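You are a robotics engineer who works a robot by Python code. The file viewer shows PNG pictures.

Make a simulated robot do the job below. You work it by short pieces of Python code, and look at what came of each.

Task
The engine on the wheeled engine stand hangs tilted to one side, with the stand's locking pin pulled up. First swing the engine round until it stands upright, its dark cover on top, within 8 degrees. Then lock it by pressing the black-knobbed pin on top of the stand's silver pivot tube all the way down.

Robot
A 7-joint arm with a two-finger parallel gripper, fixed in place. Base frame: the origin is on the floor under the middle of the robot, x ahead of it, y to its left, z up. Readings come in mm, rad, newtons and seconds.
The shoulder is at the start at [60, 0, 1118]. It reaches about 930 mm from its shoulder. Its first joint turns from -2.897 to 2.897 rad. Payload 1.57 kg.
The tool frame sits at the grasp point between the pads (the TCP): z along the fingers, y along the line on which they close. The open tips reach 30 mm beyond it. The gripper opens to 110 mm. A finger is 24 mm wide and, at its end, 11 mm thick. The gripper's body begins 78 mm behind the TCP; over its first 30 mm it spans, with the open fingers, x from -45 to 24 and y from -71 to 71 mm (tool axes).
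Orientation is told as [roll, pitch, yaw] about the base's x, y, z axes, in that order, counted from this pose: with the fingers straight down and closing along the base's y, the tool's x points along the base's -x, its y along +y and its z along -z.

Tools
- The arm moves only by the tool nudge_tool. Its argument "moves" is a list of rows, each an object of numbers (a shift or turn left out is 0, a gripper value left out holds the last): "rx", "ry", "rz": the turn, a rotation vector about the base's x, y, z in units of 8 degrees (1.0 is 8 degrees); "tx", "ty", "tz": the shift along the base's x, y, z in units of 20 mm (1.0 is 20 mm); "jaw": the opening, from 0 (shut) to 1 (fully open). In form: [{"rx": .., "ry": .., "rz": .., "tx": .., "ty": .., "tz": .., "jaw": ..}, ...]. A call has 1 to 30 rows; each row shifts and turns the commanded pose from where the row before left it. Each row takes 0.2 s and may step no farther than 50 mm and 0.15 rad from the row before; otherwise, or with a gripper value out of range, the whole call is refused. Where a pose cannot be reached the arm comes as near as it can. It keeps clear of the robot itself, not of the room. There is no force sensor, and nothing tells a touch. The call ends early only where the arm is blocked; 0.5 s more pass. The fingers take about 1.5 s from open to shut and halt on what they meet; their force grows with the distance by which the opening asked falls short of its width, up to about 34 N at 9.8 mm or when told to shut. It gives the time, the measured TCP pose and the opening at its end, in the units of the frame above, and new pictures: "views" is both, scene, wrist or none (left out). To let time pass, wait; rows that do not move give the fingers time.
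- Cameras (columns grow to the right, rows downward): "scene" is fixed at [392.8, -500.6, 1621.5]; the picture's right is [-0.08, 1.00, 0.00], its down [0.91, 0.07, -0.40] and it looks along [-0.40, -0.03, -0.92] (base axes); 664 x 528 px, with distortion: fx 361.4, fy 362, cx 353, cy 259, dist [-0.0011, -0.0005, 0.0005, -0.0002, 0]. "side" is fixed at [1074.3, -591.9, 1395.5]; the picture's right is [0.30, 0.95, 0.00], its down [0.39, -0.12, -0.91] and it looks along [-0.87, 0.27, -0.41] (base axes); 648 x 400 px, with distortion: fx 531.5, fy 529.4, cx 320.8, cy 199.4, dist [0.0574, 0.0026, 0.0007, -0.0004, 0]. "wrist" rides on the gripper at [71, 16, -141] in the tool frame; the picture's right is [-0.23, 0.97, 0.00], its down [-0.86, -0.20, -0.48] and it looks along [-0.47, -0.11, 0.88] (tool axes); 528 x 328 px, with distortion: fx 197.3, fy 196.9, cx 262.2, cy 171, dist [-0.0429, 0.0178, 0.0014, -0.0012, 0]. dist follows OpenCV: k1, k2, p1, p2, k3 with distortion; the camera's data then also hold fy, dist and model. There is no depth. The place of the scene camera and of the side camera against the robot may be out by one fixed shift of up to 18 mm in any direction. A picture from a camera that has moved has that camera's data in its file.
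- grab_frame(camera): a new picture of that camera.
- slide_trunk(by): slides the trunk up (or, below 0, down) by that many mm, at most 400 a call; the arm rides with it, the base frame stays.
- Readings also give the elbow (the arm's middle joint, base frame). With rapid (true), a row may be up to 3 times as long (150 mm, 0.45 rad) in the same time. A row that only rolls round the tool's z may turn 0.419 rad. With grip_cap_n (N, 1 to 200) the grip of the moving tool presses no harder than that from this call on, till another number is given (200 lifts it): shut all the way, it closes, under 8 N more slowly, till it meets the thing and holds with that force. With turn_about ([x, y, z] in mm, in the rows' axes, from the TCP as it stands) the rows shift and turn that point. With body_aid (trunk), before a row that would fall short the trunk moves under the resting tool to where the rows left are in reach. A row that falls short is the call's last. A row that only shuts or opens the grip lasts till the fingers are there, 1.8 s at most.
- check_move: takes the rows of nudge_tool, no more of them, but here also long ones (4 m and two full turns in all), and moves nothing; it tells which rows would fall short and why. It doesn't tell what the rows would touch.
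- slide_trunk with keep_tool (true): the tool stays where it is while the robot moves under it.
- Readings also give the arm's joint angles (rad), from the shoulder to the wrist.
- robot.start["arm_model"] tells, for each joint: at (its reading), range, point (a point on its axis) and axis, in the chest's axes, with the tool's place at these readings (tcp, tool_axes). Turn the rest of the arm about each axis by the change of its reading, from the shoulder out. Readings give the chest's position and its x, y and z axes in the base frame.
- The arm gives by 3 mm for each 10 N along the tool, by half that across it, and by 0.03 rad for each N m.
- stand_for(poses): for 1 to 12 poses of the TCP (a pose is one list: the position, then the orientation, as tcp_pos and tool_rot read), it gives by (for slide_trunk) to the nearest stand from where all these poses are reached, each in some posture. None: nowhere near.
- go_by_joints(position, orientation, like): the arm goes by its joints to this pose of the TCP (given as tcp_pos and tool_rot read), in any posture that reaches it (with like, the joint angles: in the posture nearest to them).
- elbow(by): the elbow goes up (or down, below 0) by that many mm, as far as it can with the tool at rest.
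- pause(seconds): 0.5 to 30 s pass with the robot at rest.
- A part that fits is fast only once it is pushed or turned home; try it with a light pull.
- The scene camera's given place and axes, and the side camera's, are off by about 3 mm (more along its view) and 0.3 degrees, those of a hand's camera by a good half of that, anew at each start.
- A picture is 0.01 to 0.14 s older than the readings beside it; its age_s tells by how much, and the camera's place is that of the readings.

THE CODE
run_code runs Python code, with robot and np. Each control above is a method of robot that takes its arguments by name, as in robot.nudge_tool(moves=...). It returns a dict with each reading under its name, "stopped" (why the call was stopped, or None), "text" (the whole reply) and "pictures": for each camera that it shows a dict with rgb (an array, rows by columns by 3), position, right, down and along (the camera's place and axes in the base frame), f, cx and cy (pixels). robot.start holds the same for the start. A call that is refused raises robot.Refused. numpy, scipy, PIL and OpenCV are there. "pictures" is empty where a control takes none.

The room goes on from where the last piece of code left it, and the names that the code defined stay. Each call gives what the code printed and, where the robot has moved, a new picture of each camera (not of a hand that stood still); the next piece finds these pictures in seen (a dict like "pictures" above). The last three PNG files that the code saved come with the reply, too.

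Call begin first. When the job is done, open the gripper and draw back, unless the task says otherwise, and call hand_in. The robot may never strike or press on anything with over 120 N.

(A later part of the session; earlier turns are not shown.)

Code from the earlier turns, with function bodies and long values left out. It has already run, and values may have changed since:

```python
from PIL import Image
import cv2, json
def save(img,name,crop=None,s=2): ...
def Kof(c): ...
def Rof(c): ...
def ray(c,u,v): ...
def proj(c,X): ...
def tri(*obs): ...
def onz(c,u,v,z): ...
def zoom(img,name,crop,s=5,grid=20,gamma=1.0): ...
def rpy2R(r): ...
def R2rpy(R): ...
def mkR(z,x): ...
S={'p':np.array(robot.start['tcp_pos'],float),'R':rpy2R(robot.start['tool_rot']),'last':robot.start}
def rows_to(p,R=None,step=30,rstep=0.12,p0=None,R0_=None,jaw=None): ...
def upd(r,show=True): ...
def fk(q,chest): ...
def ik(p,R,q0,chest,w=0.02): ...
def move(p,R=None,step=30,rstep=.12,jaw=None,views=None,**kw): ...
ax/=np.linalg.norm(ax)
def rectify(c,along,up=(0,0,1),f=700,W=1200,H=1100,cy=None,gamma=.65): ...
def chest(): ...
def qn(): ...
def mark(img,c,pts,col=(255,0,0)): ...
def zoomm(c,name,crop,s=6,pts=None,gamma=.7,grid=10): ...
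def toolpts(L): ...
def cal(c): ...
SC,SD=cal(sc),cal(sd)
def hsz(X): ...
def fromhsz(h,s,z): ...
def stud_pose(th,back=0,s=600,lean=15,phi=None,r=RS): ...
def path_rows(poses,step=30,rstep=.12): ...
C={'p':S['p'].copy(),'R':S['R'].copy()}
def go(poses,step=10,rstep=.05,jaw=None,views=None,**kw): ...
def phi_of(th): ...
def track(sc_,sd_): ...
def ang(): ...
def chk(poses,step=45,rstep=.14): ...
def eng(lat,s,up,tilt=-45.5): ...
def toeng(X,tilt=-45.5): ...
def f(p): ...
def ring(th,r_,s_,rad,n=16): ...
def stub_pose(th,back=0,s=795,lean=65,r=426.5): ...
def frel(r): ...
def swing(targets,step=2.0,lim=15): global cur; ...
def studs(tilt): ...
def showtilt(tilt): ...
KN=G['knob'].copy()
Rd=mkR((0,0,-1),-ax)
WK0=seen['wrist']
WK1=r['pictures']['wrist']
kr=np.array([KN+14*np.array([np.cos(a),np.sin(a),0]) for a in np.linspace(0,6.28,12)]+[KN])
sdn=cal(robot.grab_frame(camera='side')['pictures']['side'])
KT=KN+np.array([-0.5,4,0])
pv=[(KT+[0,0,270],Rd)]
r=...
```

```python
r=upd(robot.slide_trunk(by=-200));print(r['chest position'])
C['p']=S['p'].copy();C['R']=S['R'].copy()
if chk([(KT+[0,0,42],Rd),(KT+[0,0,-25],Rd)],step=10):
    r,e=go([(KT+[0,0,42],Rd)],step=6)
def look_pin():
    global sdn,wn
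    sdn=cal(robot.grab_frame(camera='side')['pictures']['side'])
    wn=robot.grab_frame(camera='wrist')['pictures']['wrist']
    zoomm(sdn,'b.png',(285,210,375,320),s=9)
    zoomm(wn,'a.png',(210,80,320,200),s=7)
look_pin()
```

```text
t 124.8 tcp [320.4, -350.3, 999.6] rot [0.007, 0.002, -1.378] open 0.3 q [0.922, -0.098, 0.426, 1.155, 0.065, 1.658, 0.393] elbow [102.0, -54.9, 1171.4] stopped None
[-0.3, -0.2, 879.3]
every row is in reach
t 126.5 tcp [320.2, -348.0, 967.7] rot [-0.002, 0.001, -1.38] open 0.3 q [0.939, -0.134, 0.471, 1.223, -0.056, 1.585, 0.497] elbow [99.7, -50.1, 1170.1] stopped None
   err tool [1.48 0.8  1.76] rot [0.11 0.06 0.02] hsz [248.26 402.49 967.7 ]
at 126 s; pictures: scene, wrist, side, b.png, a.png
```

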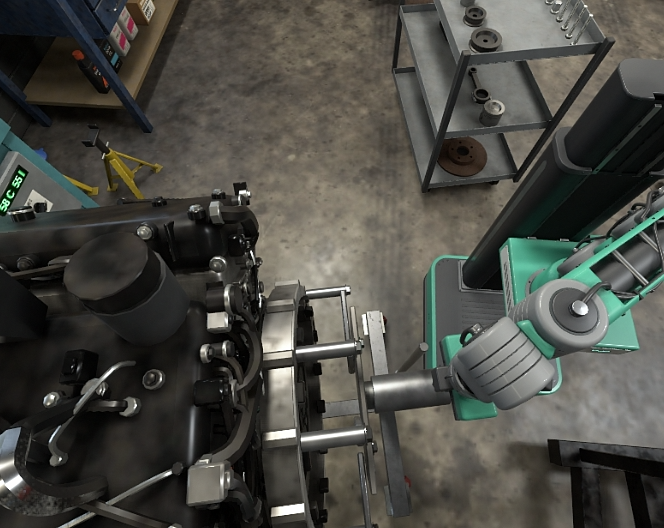

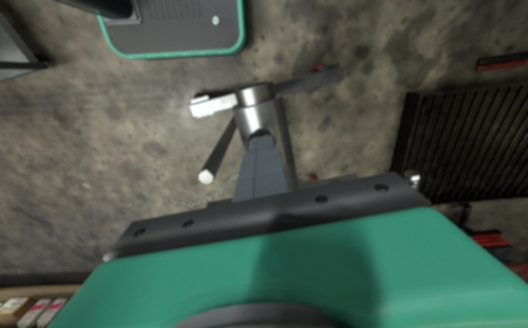

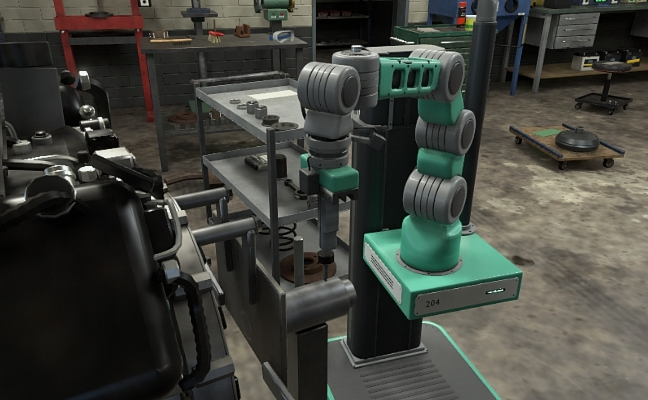

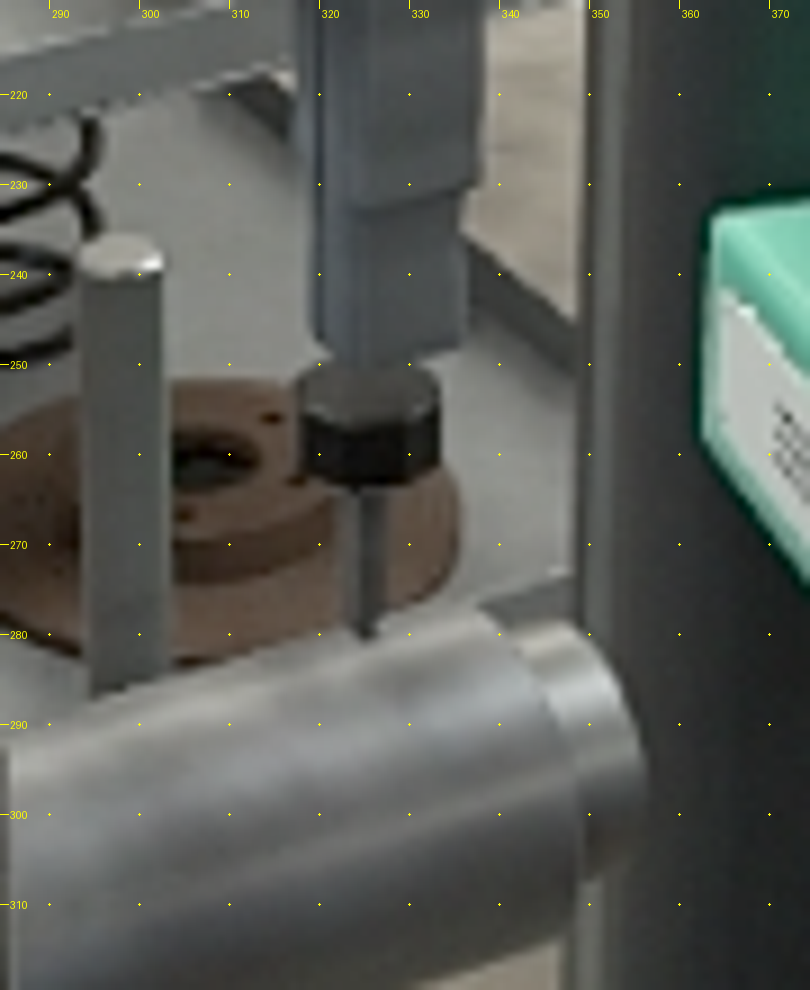

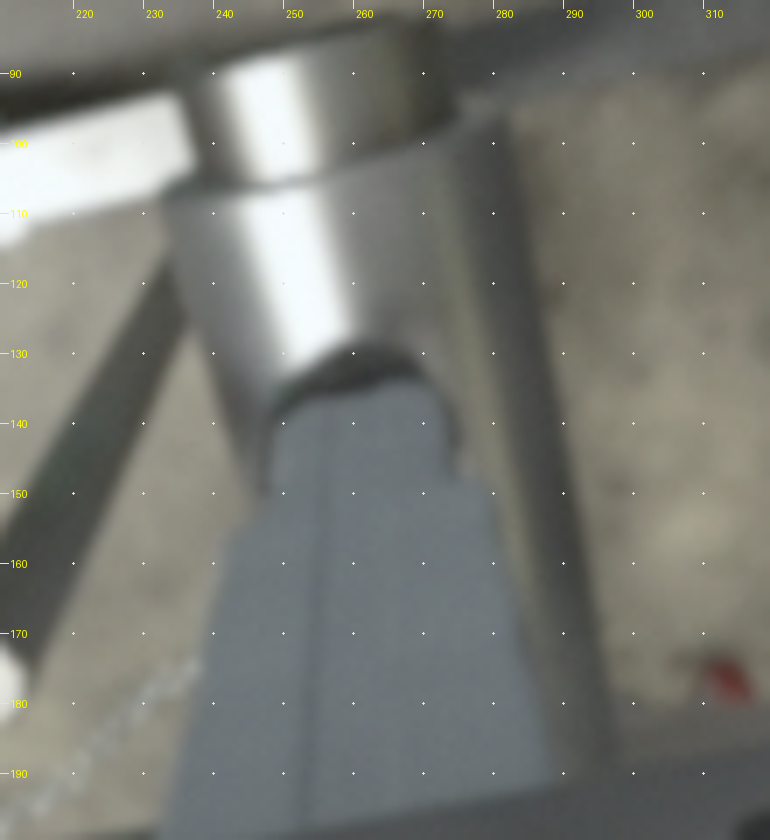

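```python
KT=KN+np.array([-0.5,1,0])
r,e=go([(KT+[0,0,38],Rd)],step=3); ez0=e[2]
zc=38
while zc>-30:
    zc-=4
    r,e=go([(KT+[0,0,zc],Rd)],step=2)
    print('  cmd',zc,'tip below knob top',round(KN[2]+30-S['p'][2],1),'lag',round(e[2]-ez0,1),r['chest axes'][0][2],r['chest axes'][1][2])
    if e[2]-ez0>6 or r['stopped'] or np.hypot(e[0],e[1])>5: break
look_pin()
```

```text
t 127.4 tcp [319.9, -350.3, 964.2] rot [-0.004, 0.001, -1.38] open 0.3 q [0.953, -0.12, 0.464, 1.215, -0.124, 1.587, 0.55] elbow [97.9, -53.1, 1165.3] stopped None
   err tool [2.22 0.64 1.26] rot [0.23 0.06 0.02] hsz [247.53 404.69 964.2 ]
t 127.9 tcp [320.9, -351.1, 960.4] rot [-0.002, 0.001, -1.38] open 0.3 q [0.955, -0.127, 0.475, 1.218, -0.127, 1.58, 0.552] elbow [97.3, -58.5, 1163.8] stopped None
   err tool [1.25 1.47 1.06] rot [0.11 0.06 0.02] hsz [248.36 405.67 960.4 ]
  cmd 34 tip below knob top -2.9 lag 0.2 0.0 0.0
t 128.6 tcp [319.5, -350.0, 956.8] rot [-0.002, 0.001, -1.38] open 0.3 q [0.958, -0.126, 0.471, 1.216, -0.148, 1.581, 0.571] elbow [98.6, -55.7, 1163.4] stopped None
   err tool [2.59 0.3  0.66] rot [0.11 0.06 0.02] hsz [247.2  404.32 956.8 ]
  cmd 30 tip below knob top 0.7 lag 0.6 0.0001 -0.0001
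t 129.5 tcp [320.9, -350.6, 953.6] rot [-0.002, 0.001, -1.38] open 0.3 q [0.96, -0.124, 0.468, 1.218, -0.161, 1.581, 0.581] elbow [99.9, -56.1, 1155.0] stopped None
   err tool [ 1.74  1.57 -0.14] rot [0.11 0.06 0.02] hsz [248.46 405.17 953.6 ]
  cmd 26 tip below knob top 3.9 lag 1.4 0.0 0.0
t 130.2 tcp [319.8, -350.7, 948.2] rot [-0.004, 0.001, -1.38] open 0.3 q [0.962, -0.12, 0.464, 1.215, -0.171, 1.587, 0.59] elbow [98.6, -54.8, 1148.0] stopped None
   err tool [1.85 0.47 1.26] rot [0.23 0.06 0.02] hsz [247.36 405.06 948.2 ]
  cmd 22 tip below knob top 9.3 lag 0.0 0.0001 0.0
t 130.9 tcp [321.0, -350.4, 944.4] rot [-0.002, 0.001, -1.38] open 0.3 q [0.963, -0.131, 0.482, 1.216, -0.175, 1.576, 0.592] elbow [100.3, -56.1, 1147.6] stopped None
   err tool [1.92 1.7  1.06] rot [0.11 0.06 0.02] hsz [248.59 405.   944.4 ]
  cmd 18 tip below knob top 13.1 lag 0.2 0.0 0.0
t 131.6 tcp [320.7, -351.6, 940.5] rot [-0.002, 0.001, -1.38] open 0.3 q [0.962, -0.126, 0.473, 1.216, -0.175, 1.58, 0.592] elbow [99.3, -56.5, 1144.7] stopped None
   err tool [0.8  1.18 0.96] rot [0.11 0.06 0.02] hsz [248.07 406.12 940.5 ]
  cmd 14 tip below knob top 17.0 lag 0.3 0.0 0.0
t 132.2 tcp [321.0, -351.7, 937.3] rot [-0.002, 0.001, -1.38] open 0.3 q [0.963, -0.141, 0.506, 1.204, -0.18, 1.576, 0.595] elbow [99.8, -55.6, 1141.8] stopped None
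   err tool [0.64 1.45 0.16] rot [0.11 0.06 0.02] hsz [248.35 406.27 937.3 ]
  cmd 10 tip below knob top 20.2 lag 1.1 0.0001 0.0
t 133.3 tcp [319.7, -350.8, 932.7] rot [-0.002, 0.003, -1.38] open 0.3 q [0.965, -0.161, 0.552, 1.182, -0.182, 1.573, 0.597] elbow [99.9, -56.4, 1136.8] stopped None
   err tool [1.77 0.35 0.76] rot [0.11 0.17 0.02] hsz [247.24 405.14 932.7 ]
  cmd 6 tip below knob top 24.8 lag 0.5 0.0 0.0
t 134.1 tcp [320.5, -350.1, 929.1] rot [-0.002, 0.001, -1.38] open 0.3 q [0.965, -0.185, 0.604, 1.152, -0.183, 1.573, 0.599] elbow [99.8, -57.2, 1135.2] stopped None
   err tool [2.31 1.27 0.36] rot [0.11 0.06 0.02] hsz [248.16 404.61 929.1 ]
  cmd 2 tip below knob top 28.4 lag 0.9 0.0 0.0
t 134.9 tcp [319.5, -351.0, 925.9] rot [-0.002, -0.001, -1.38] open 0.3 q [0.965, -0.225, 0.691, 1.1, -0.188, 1.578, 0.604] elbow [97.1, -57.6, 1128.7] stopped None
   err tool [ 1.61  0.11 -0.44] rot [ 0.11 -0.06  0.02] hsz [247.01 405.3  925.9 ]
  cmd -2 tip below knob top 31.6 lag 1.7 0.0001 0.0
t 135.7 tcp [319.4, -351.0, 925.9] rot [-0.001, -0.002, -1.38] open 0.3 q [0.965, -0.236, 0.712, 1.086, -0.192, 1.578, 0.606] elbow [99.7, -55.9, 1128.8] stopped None
   err tool [ 1.63  0.02 -4.44] rot [ 0.06 -0.11  0.02] hsz [246.91 405.28 925.9 ]
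  cmd -6 tip below knob top 31.6 lag 5.7 0.0004 -0.0004
t 136.3 tcp [319.4, -350.9, 925.9] rot [-0.001, -0.006, -1.38] open 0.3 q [0.965, -0.246, 0.737, 1.068, -0.194, 1.58, 0.607] elbow [102.3, -57.7, 1129.4] stopped None
   err tool [ 1.73  0.04 -8.44] rot [ 0.06 -0.34  0.02] hsz [246.93 405.18 925.9 ]
  cmd -10 tip below knob top 31.6 lag 9.7 0.0006 -0.0007
at 136 s; pictures: scene, wrist, side, b.png, a.png
```

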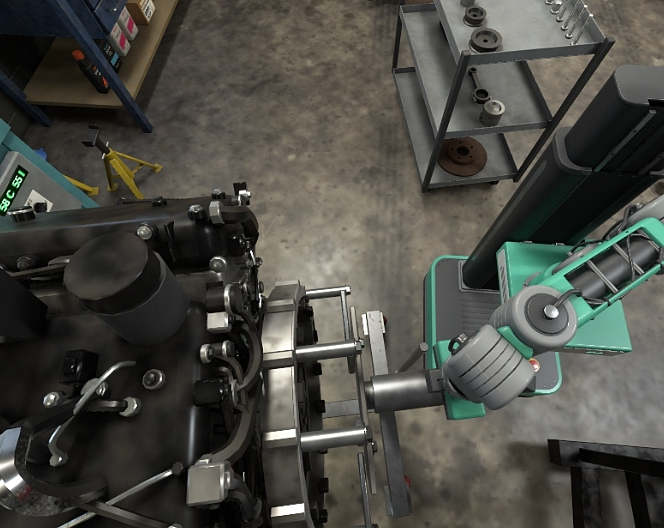

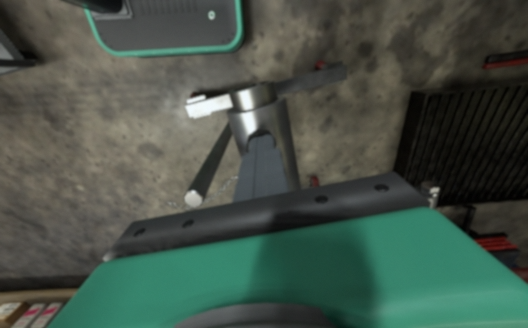

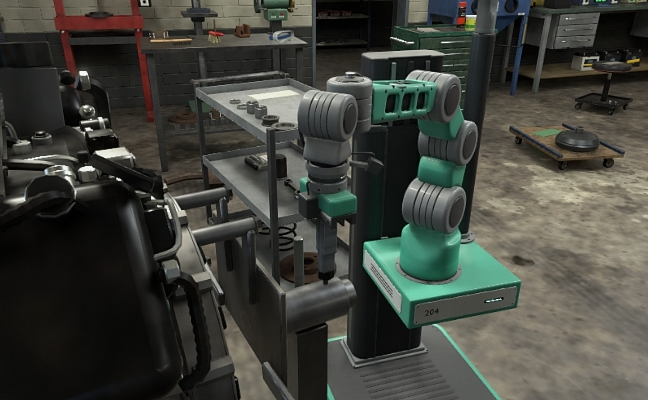

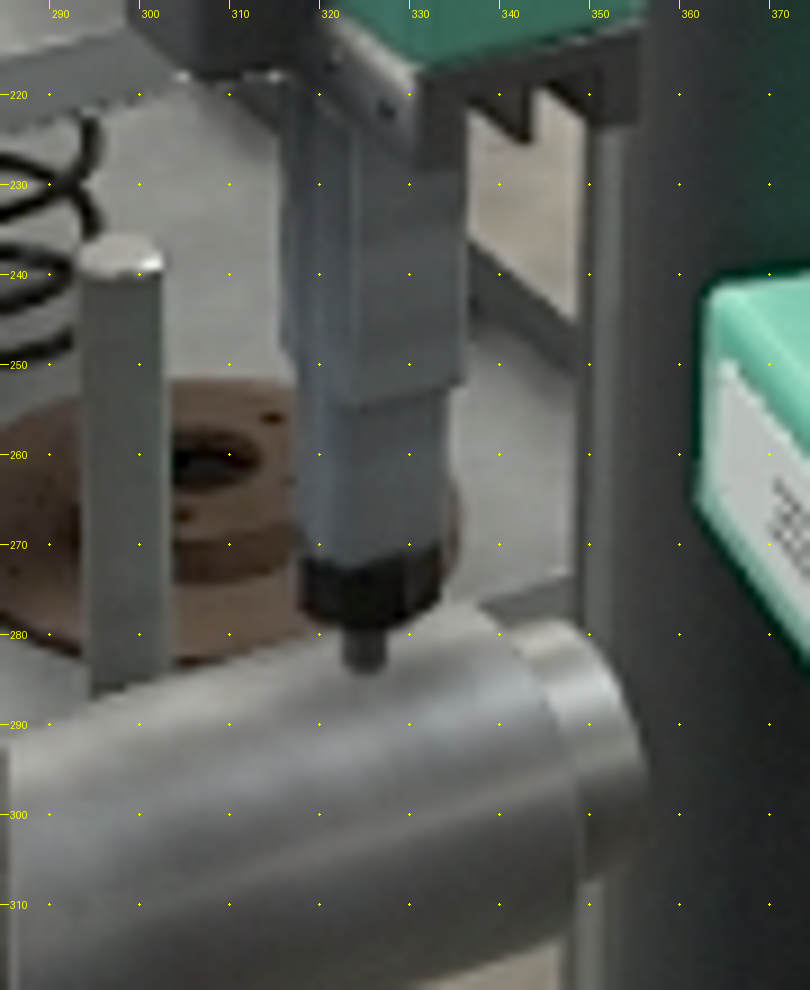

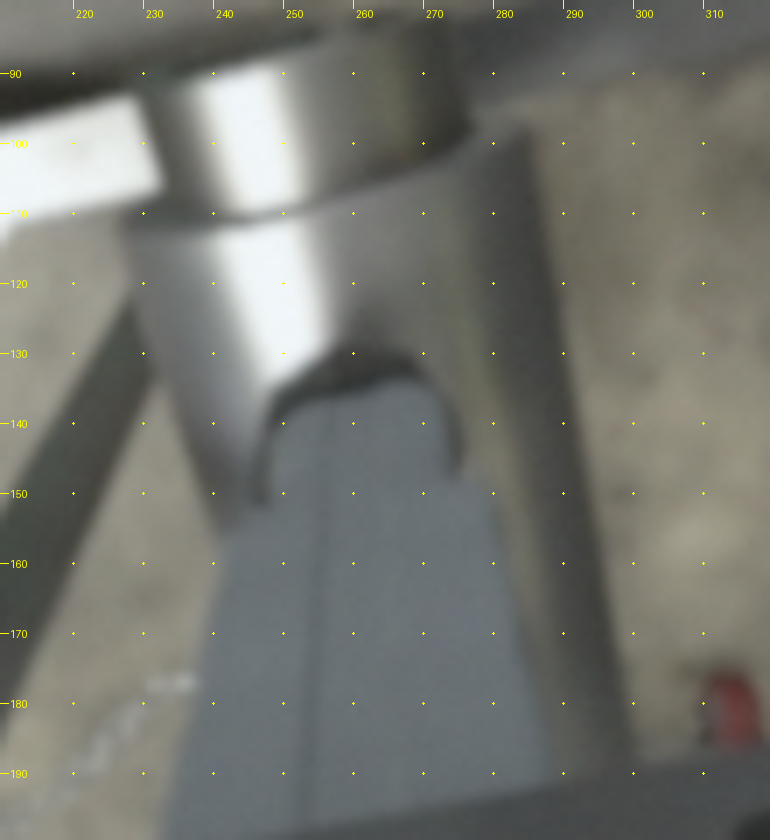

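```python
r,e=go([(KT+[0,0,-14],Rd)],step=1.5)
print('tip below knob top',round(KN[2]+30-S['p'][2],1),'lag',round(e[2]-ez0,1),r['chest axes'][0][2],r['chest axes'][1][2])
r,e=go([(KT+[0,0,10],Rd)],step=4)
r,e=go([(KT+[0,0,110],Rd)],step=15)
r=upd(robot.pause(seconds=2))
look_pin()
```

```text
t 137.2 tcp [319.4, -350.8, 925.9] rot [0.002, -0.007, -1.383] open 0.3 q [0.965, -0.257, 0.756, 1.054, -0.194, 1.581, 0.609] elbow [103.9, -55.3, 1126.0] stopped None
   err tool [  1.83   0.05 -12.44] rot [-0.11 -0.4   0.19] hsz [246.95 405.09 925.9 ]
tip below knob top 31.6 lag 13.7 0.0009 -0.0011
t 138.8 tcp [320.5, -351.8, 937.2] rot [-0.003, 0.002, -1.38] open 0.3 q [0.963, -0.197, 0.63, 1.126, -0.176, 1.587, 0.593] elbow [100.7, -55.7, 1140.7] stopped None
   err tool [0.64 0.94 0.26] rot [0.17 0.11 0.02] hsz [247.84 406.28 937.2 ]
t 140.5 tcp [319.8, -350.1, 1038.0] rot [-0.002, 0.002, -1.38] open 0.3 q [0.934, -0.01, 0.382, 0.934, -0.007, 1.84, 0.452] elbow [110.9, -69.7, 1147.3] stopped None
   err tool [ 2.44  0.58 -0.54] rot [0.11 0.11 0.02] hsz [ 247.47  404.47 1038.  ]
t 142.5 tcp [319.9, -350.4, 1037.8] rot [-0.003, 0.002, -1.38] open 0.3 q [0.934, -0.009, 0.382, 0.934, -0.007, 1.84, 0.452] elbow [111.6, -72.0, 1147.6] stopped None
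at 143 s; pictures: scene, wrist, side, b.png, a.png
```

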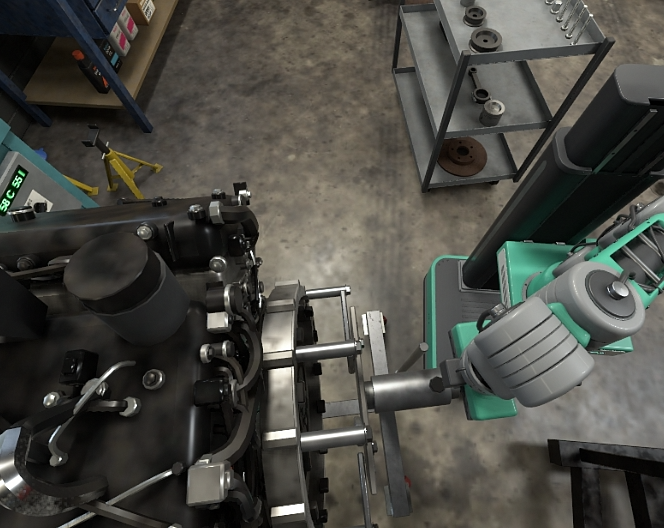

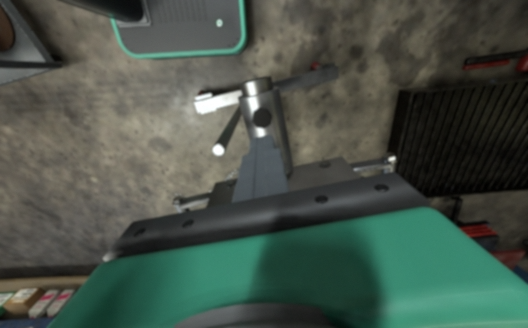

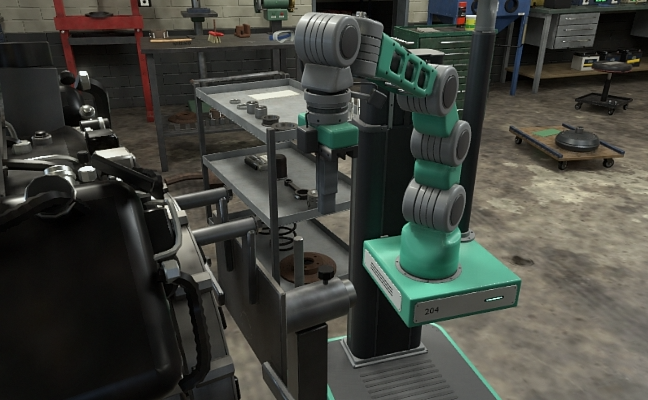

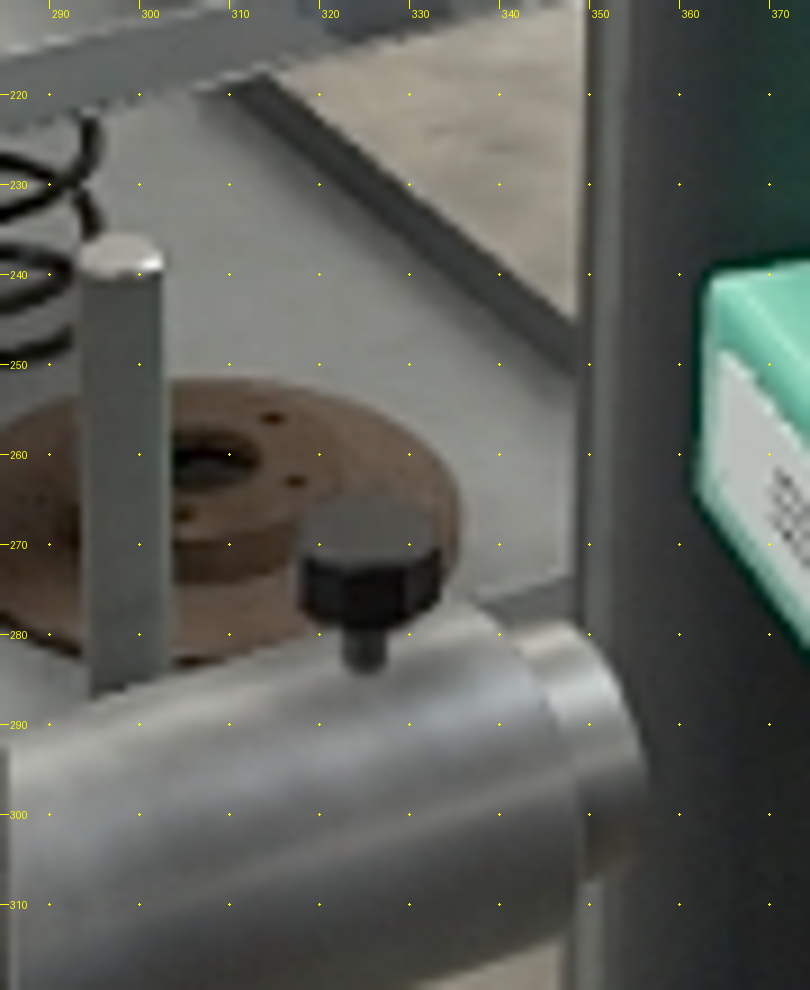

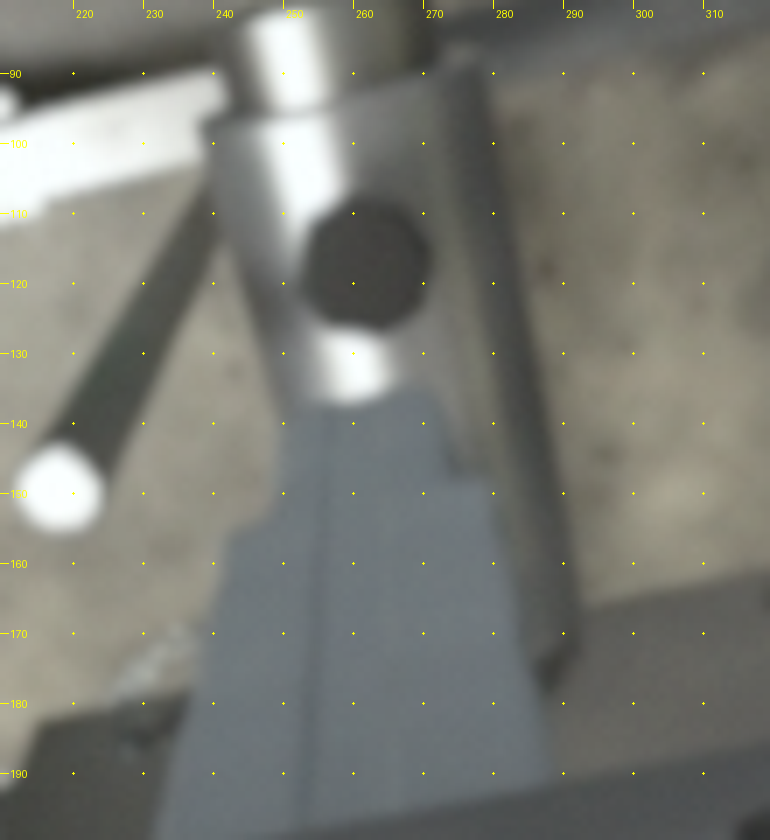

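```python
r=upd(robot.slide_trunk(by=200))
C['p']=S['p'].copy();C['R']=S['R'].copy()
pv=[(np.array([200,-420,1260.]),mkR((0.1,-.35,-.93),-ax))]
if chk(pv,step=20): r,e=go(pv,step=15,jaw=1.0)
r=upd(robot.pause(seconds=3))
a_,b_=showtilt(0)
print(tri((a_,437,384),(b_,325.5,269)))
Image.fromarray(cv2.addWeighted(SC['rgb'],.5,a_['rgb'],.5,0)).resize((1328,1056)).save('c.png')
```

```text
t 145.3 tcp [319.5, -349.4, 1237.8] rot [-0.003, 0.002, -1.38] open 0.3 q [0.934, 0.012, 0.333, 0.962, -0.007, 1.838, 0.452] elbow [112.6, -71.8, 1346.1] stopped None
every row is in reach
t 147.8 tcp [199.7, -421.6, 1259.3] rot [0.035, -0.376, -1.393] open 109.7 q [1.382, -0.386, 0.759, 0.859, -0.719, 1.52, 0.728] elbow [65.1, -31.8, 1337.4] stopped None
   err tool [-1.16 -0.62  1.18] rot [ 0.09 -0.27 -0.01] hsz [ 115.98  451.86 1259.3 ]
t 150.8 tcp [200.0, -421.6, 1259.3] rot [0.035, -0.374, -1.392] open 109.7 q [1.381, -0.386, 0.761, 0.857, -0.717, 1.522, 0.728] elbow [64.7, -33.0, 1337.0] stopped None
(array([ 319.37, -353.72,  895.06]), [0.7, 0.7])
at 151 s; pictures: scene, wrist, side, a.png, b.png, c.png
```

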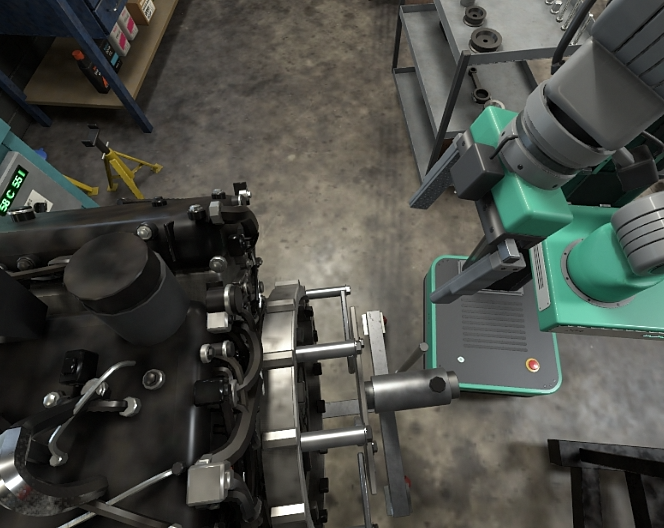

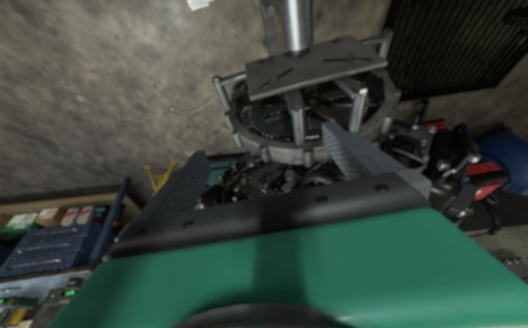

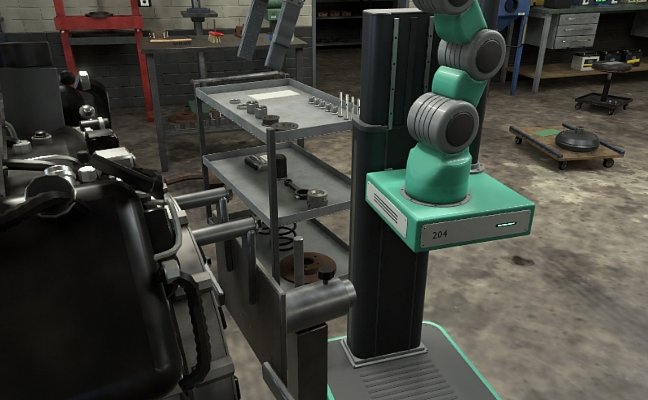

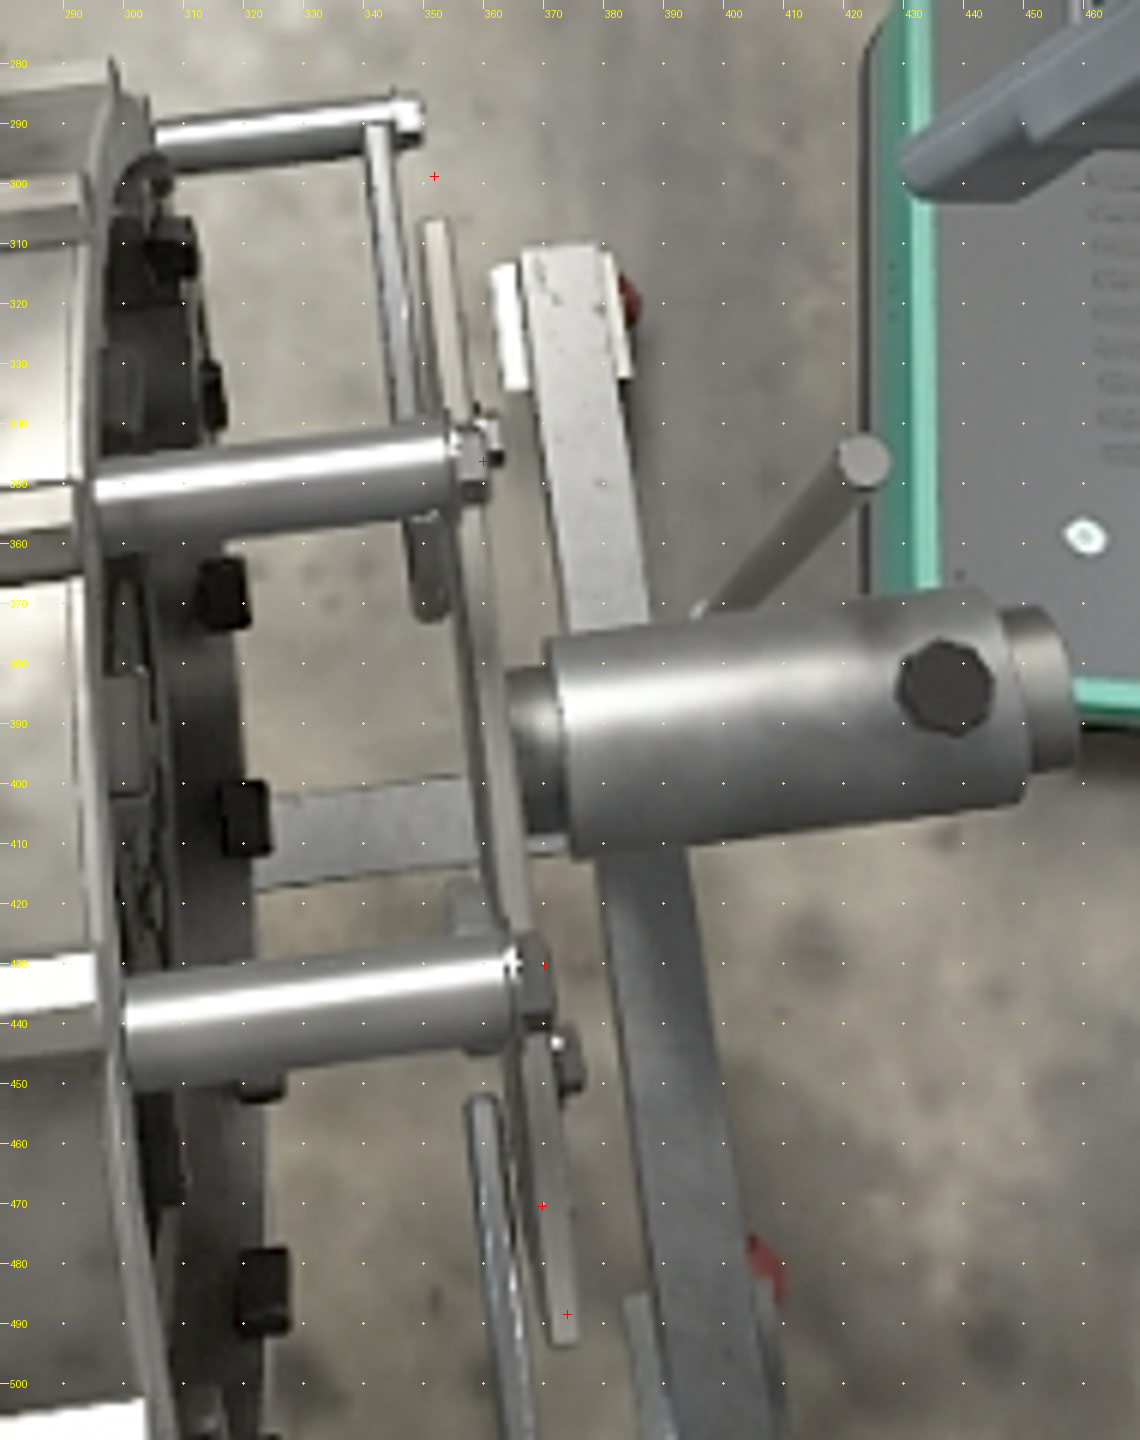

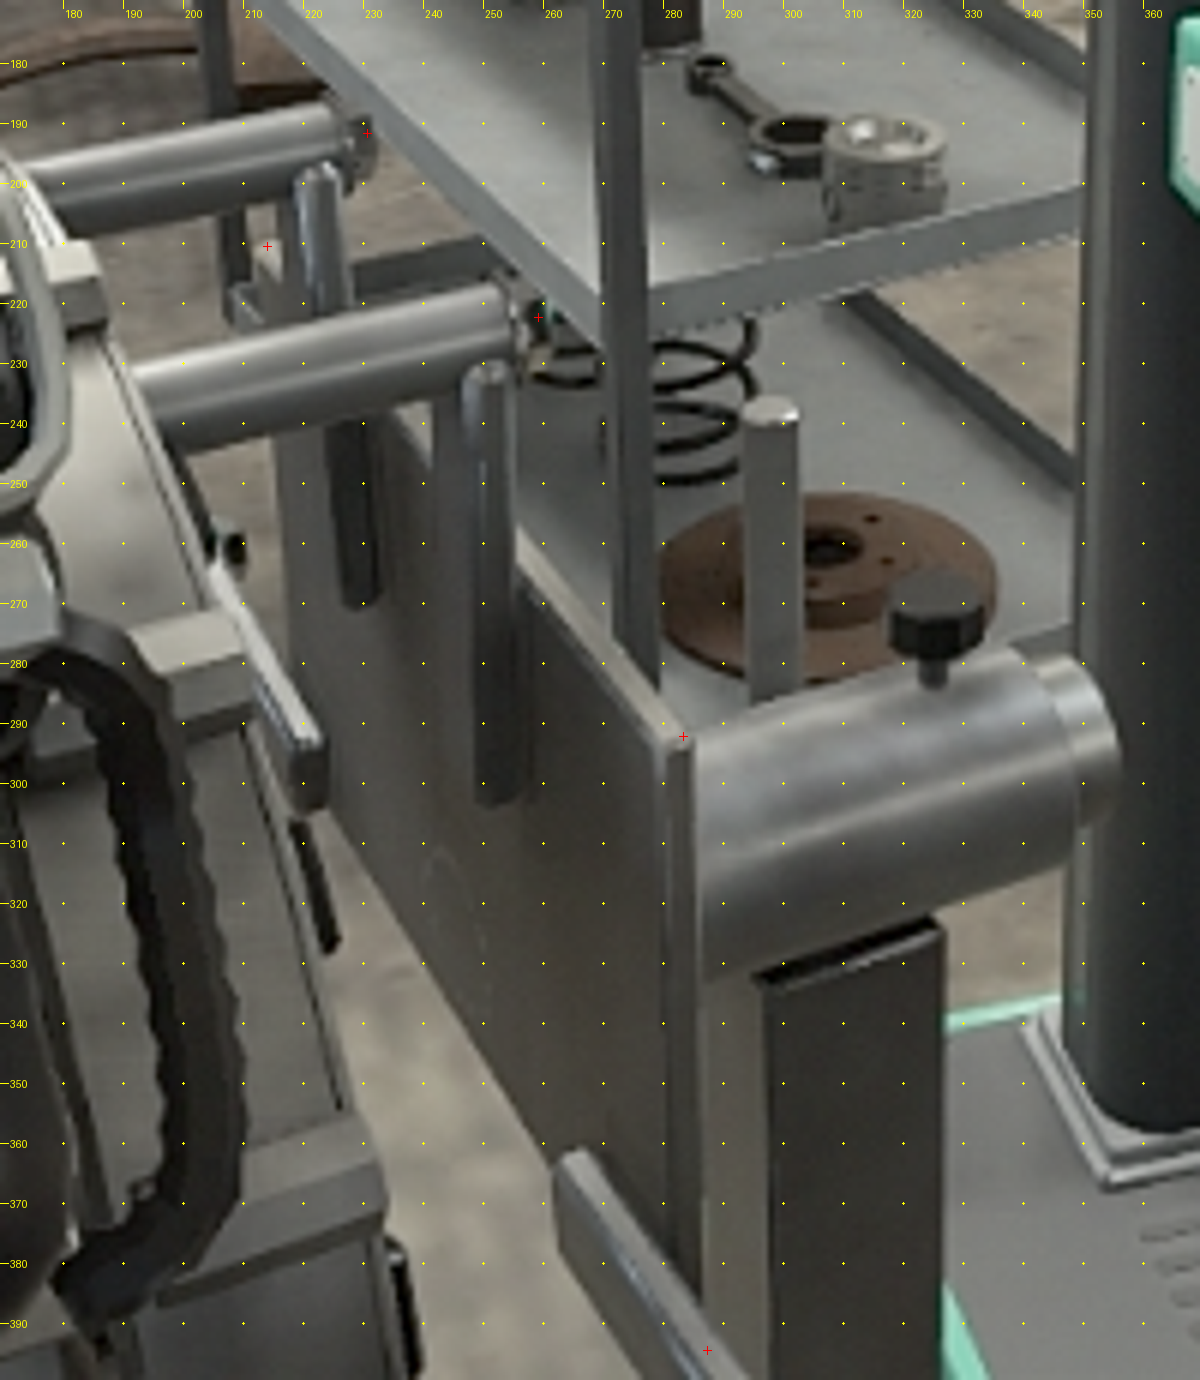

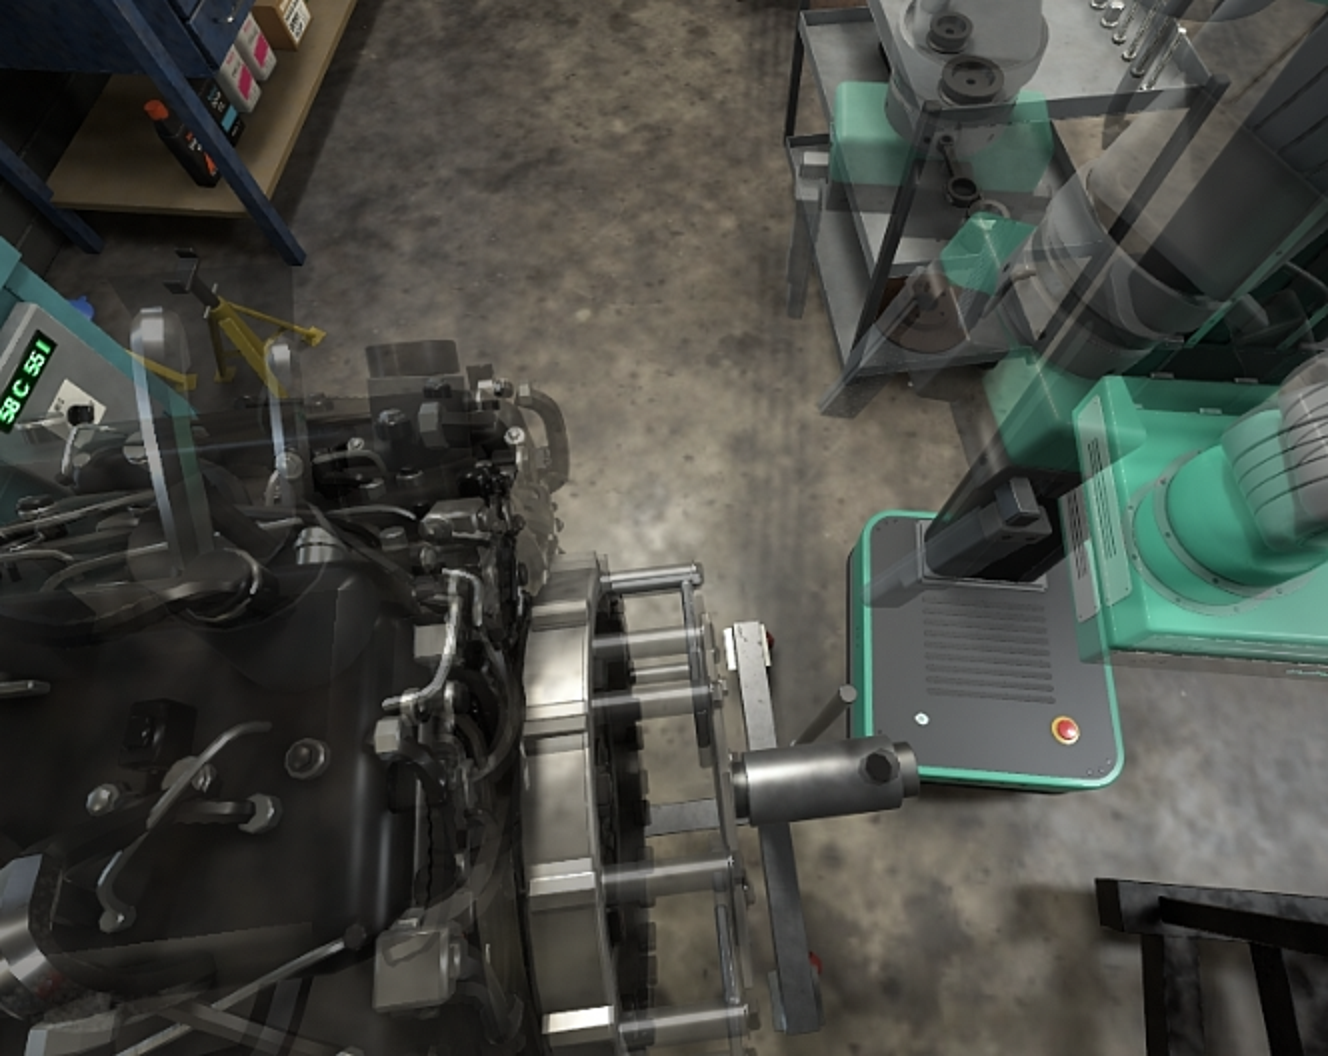

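Request:
hand_in()

```text
Handed in.
```

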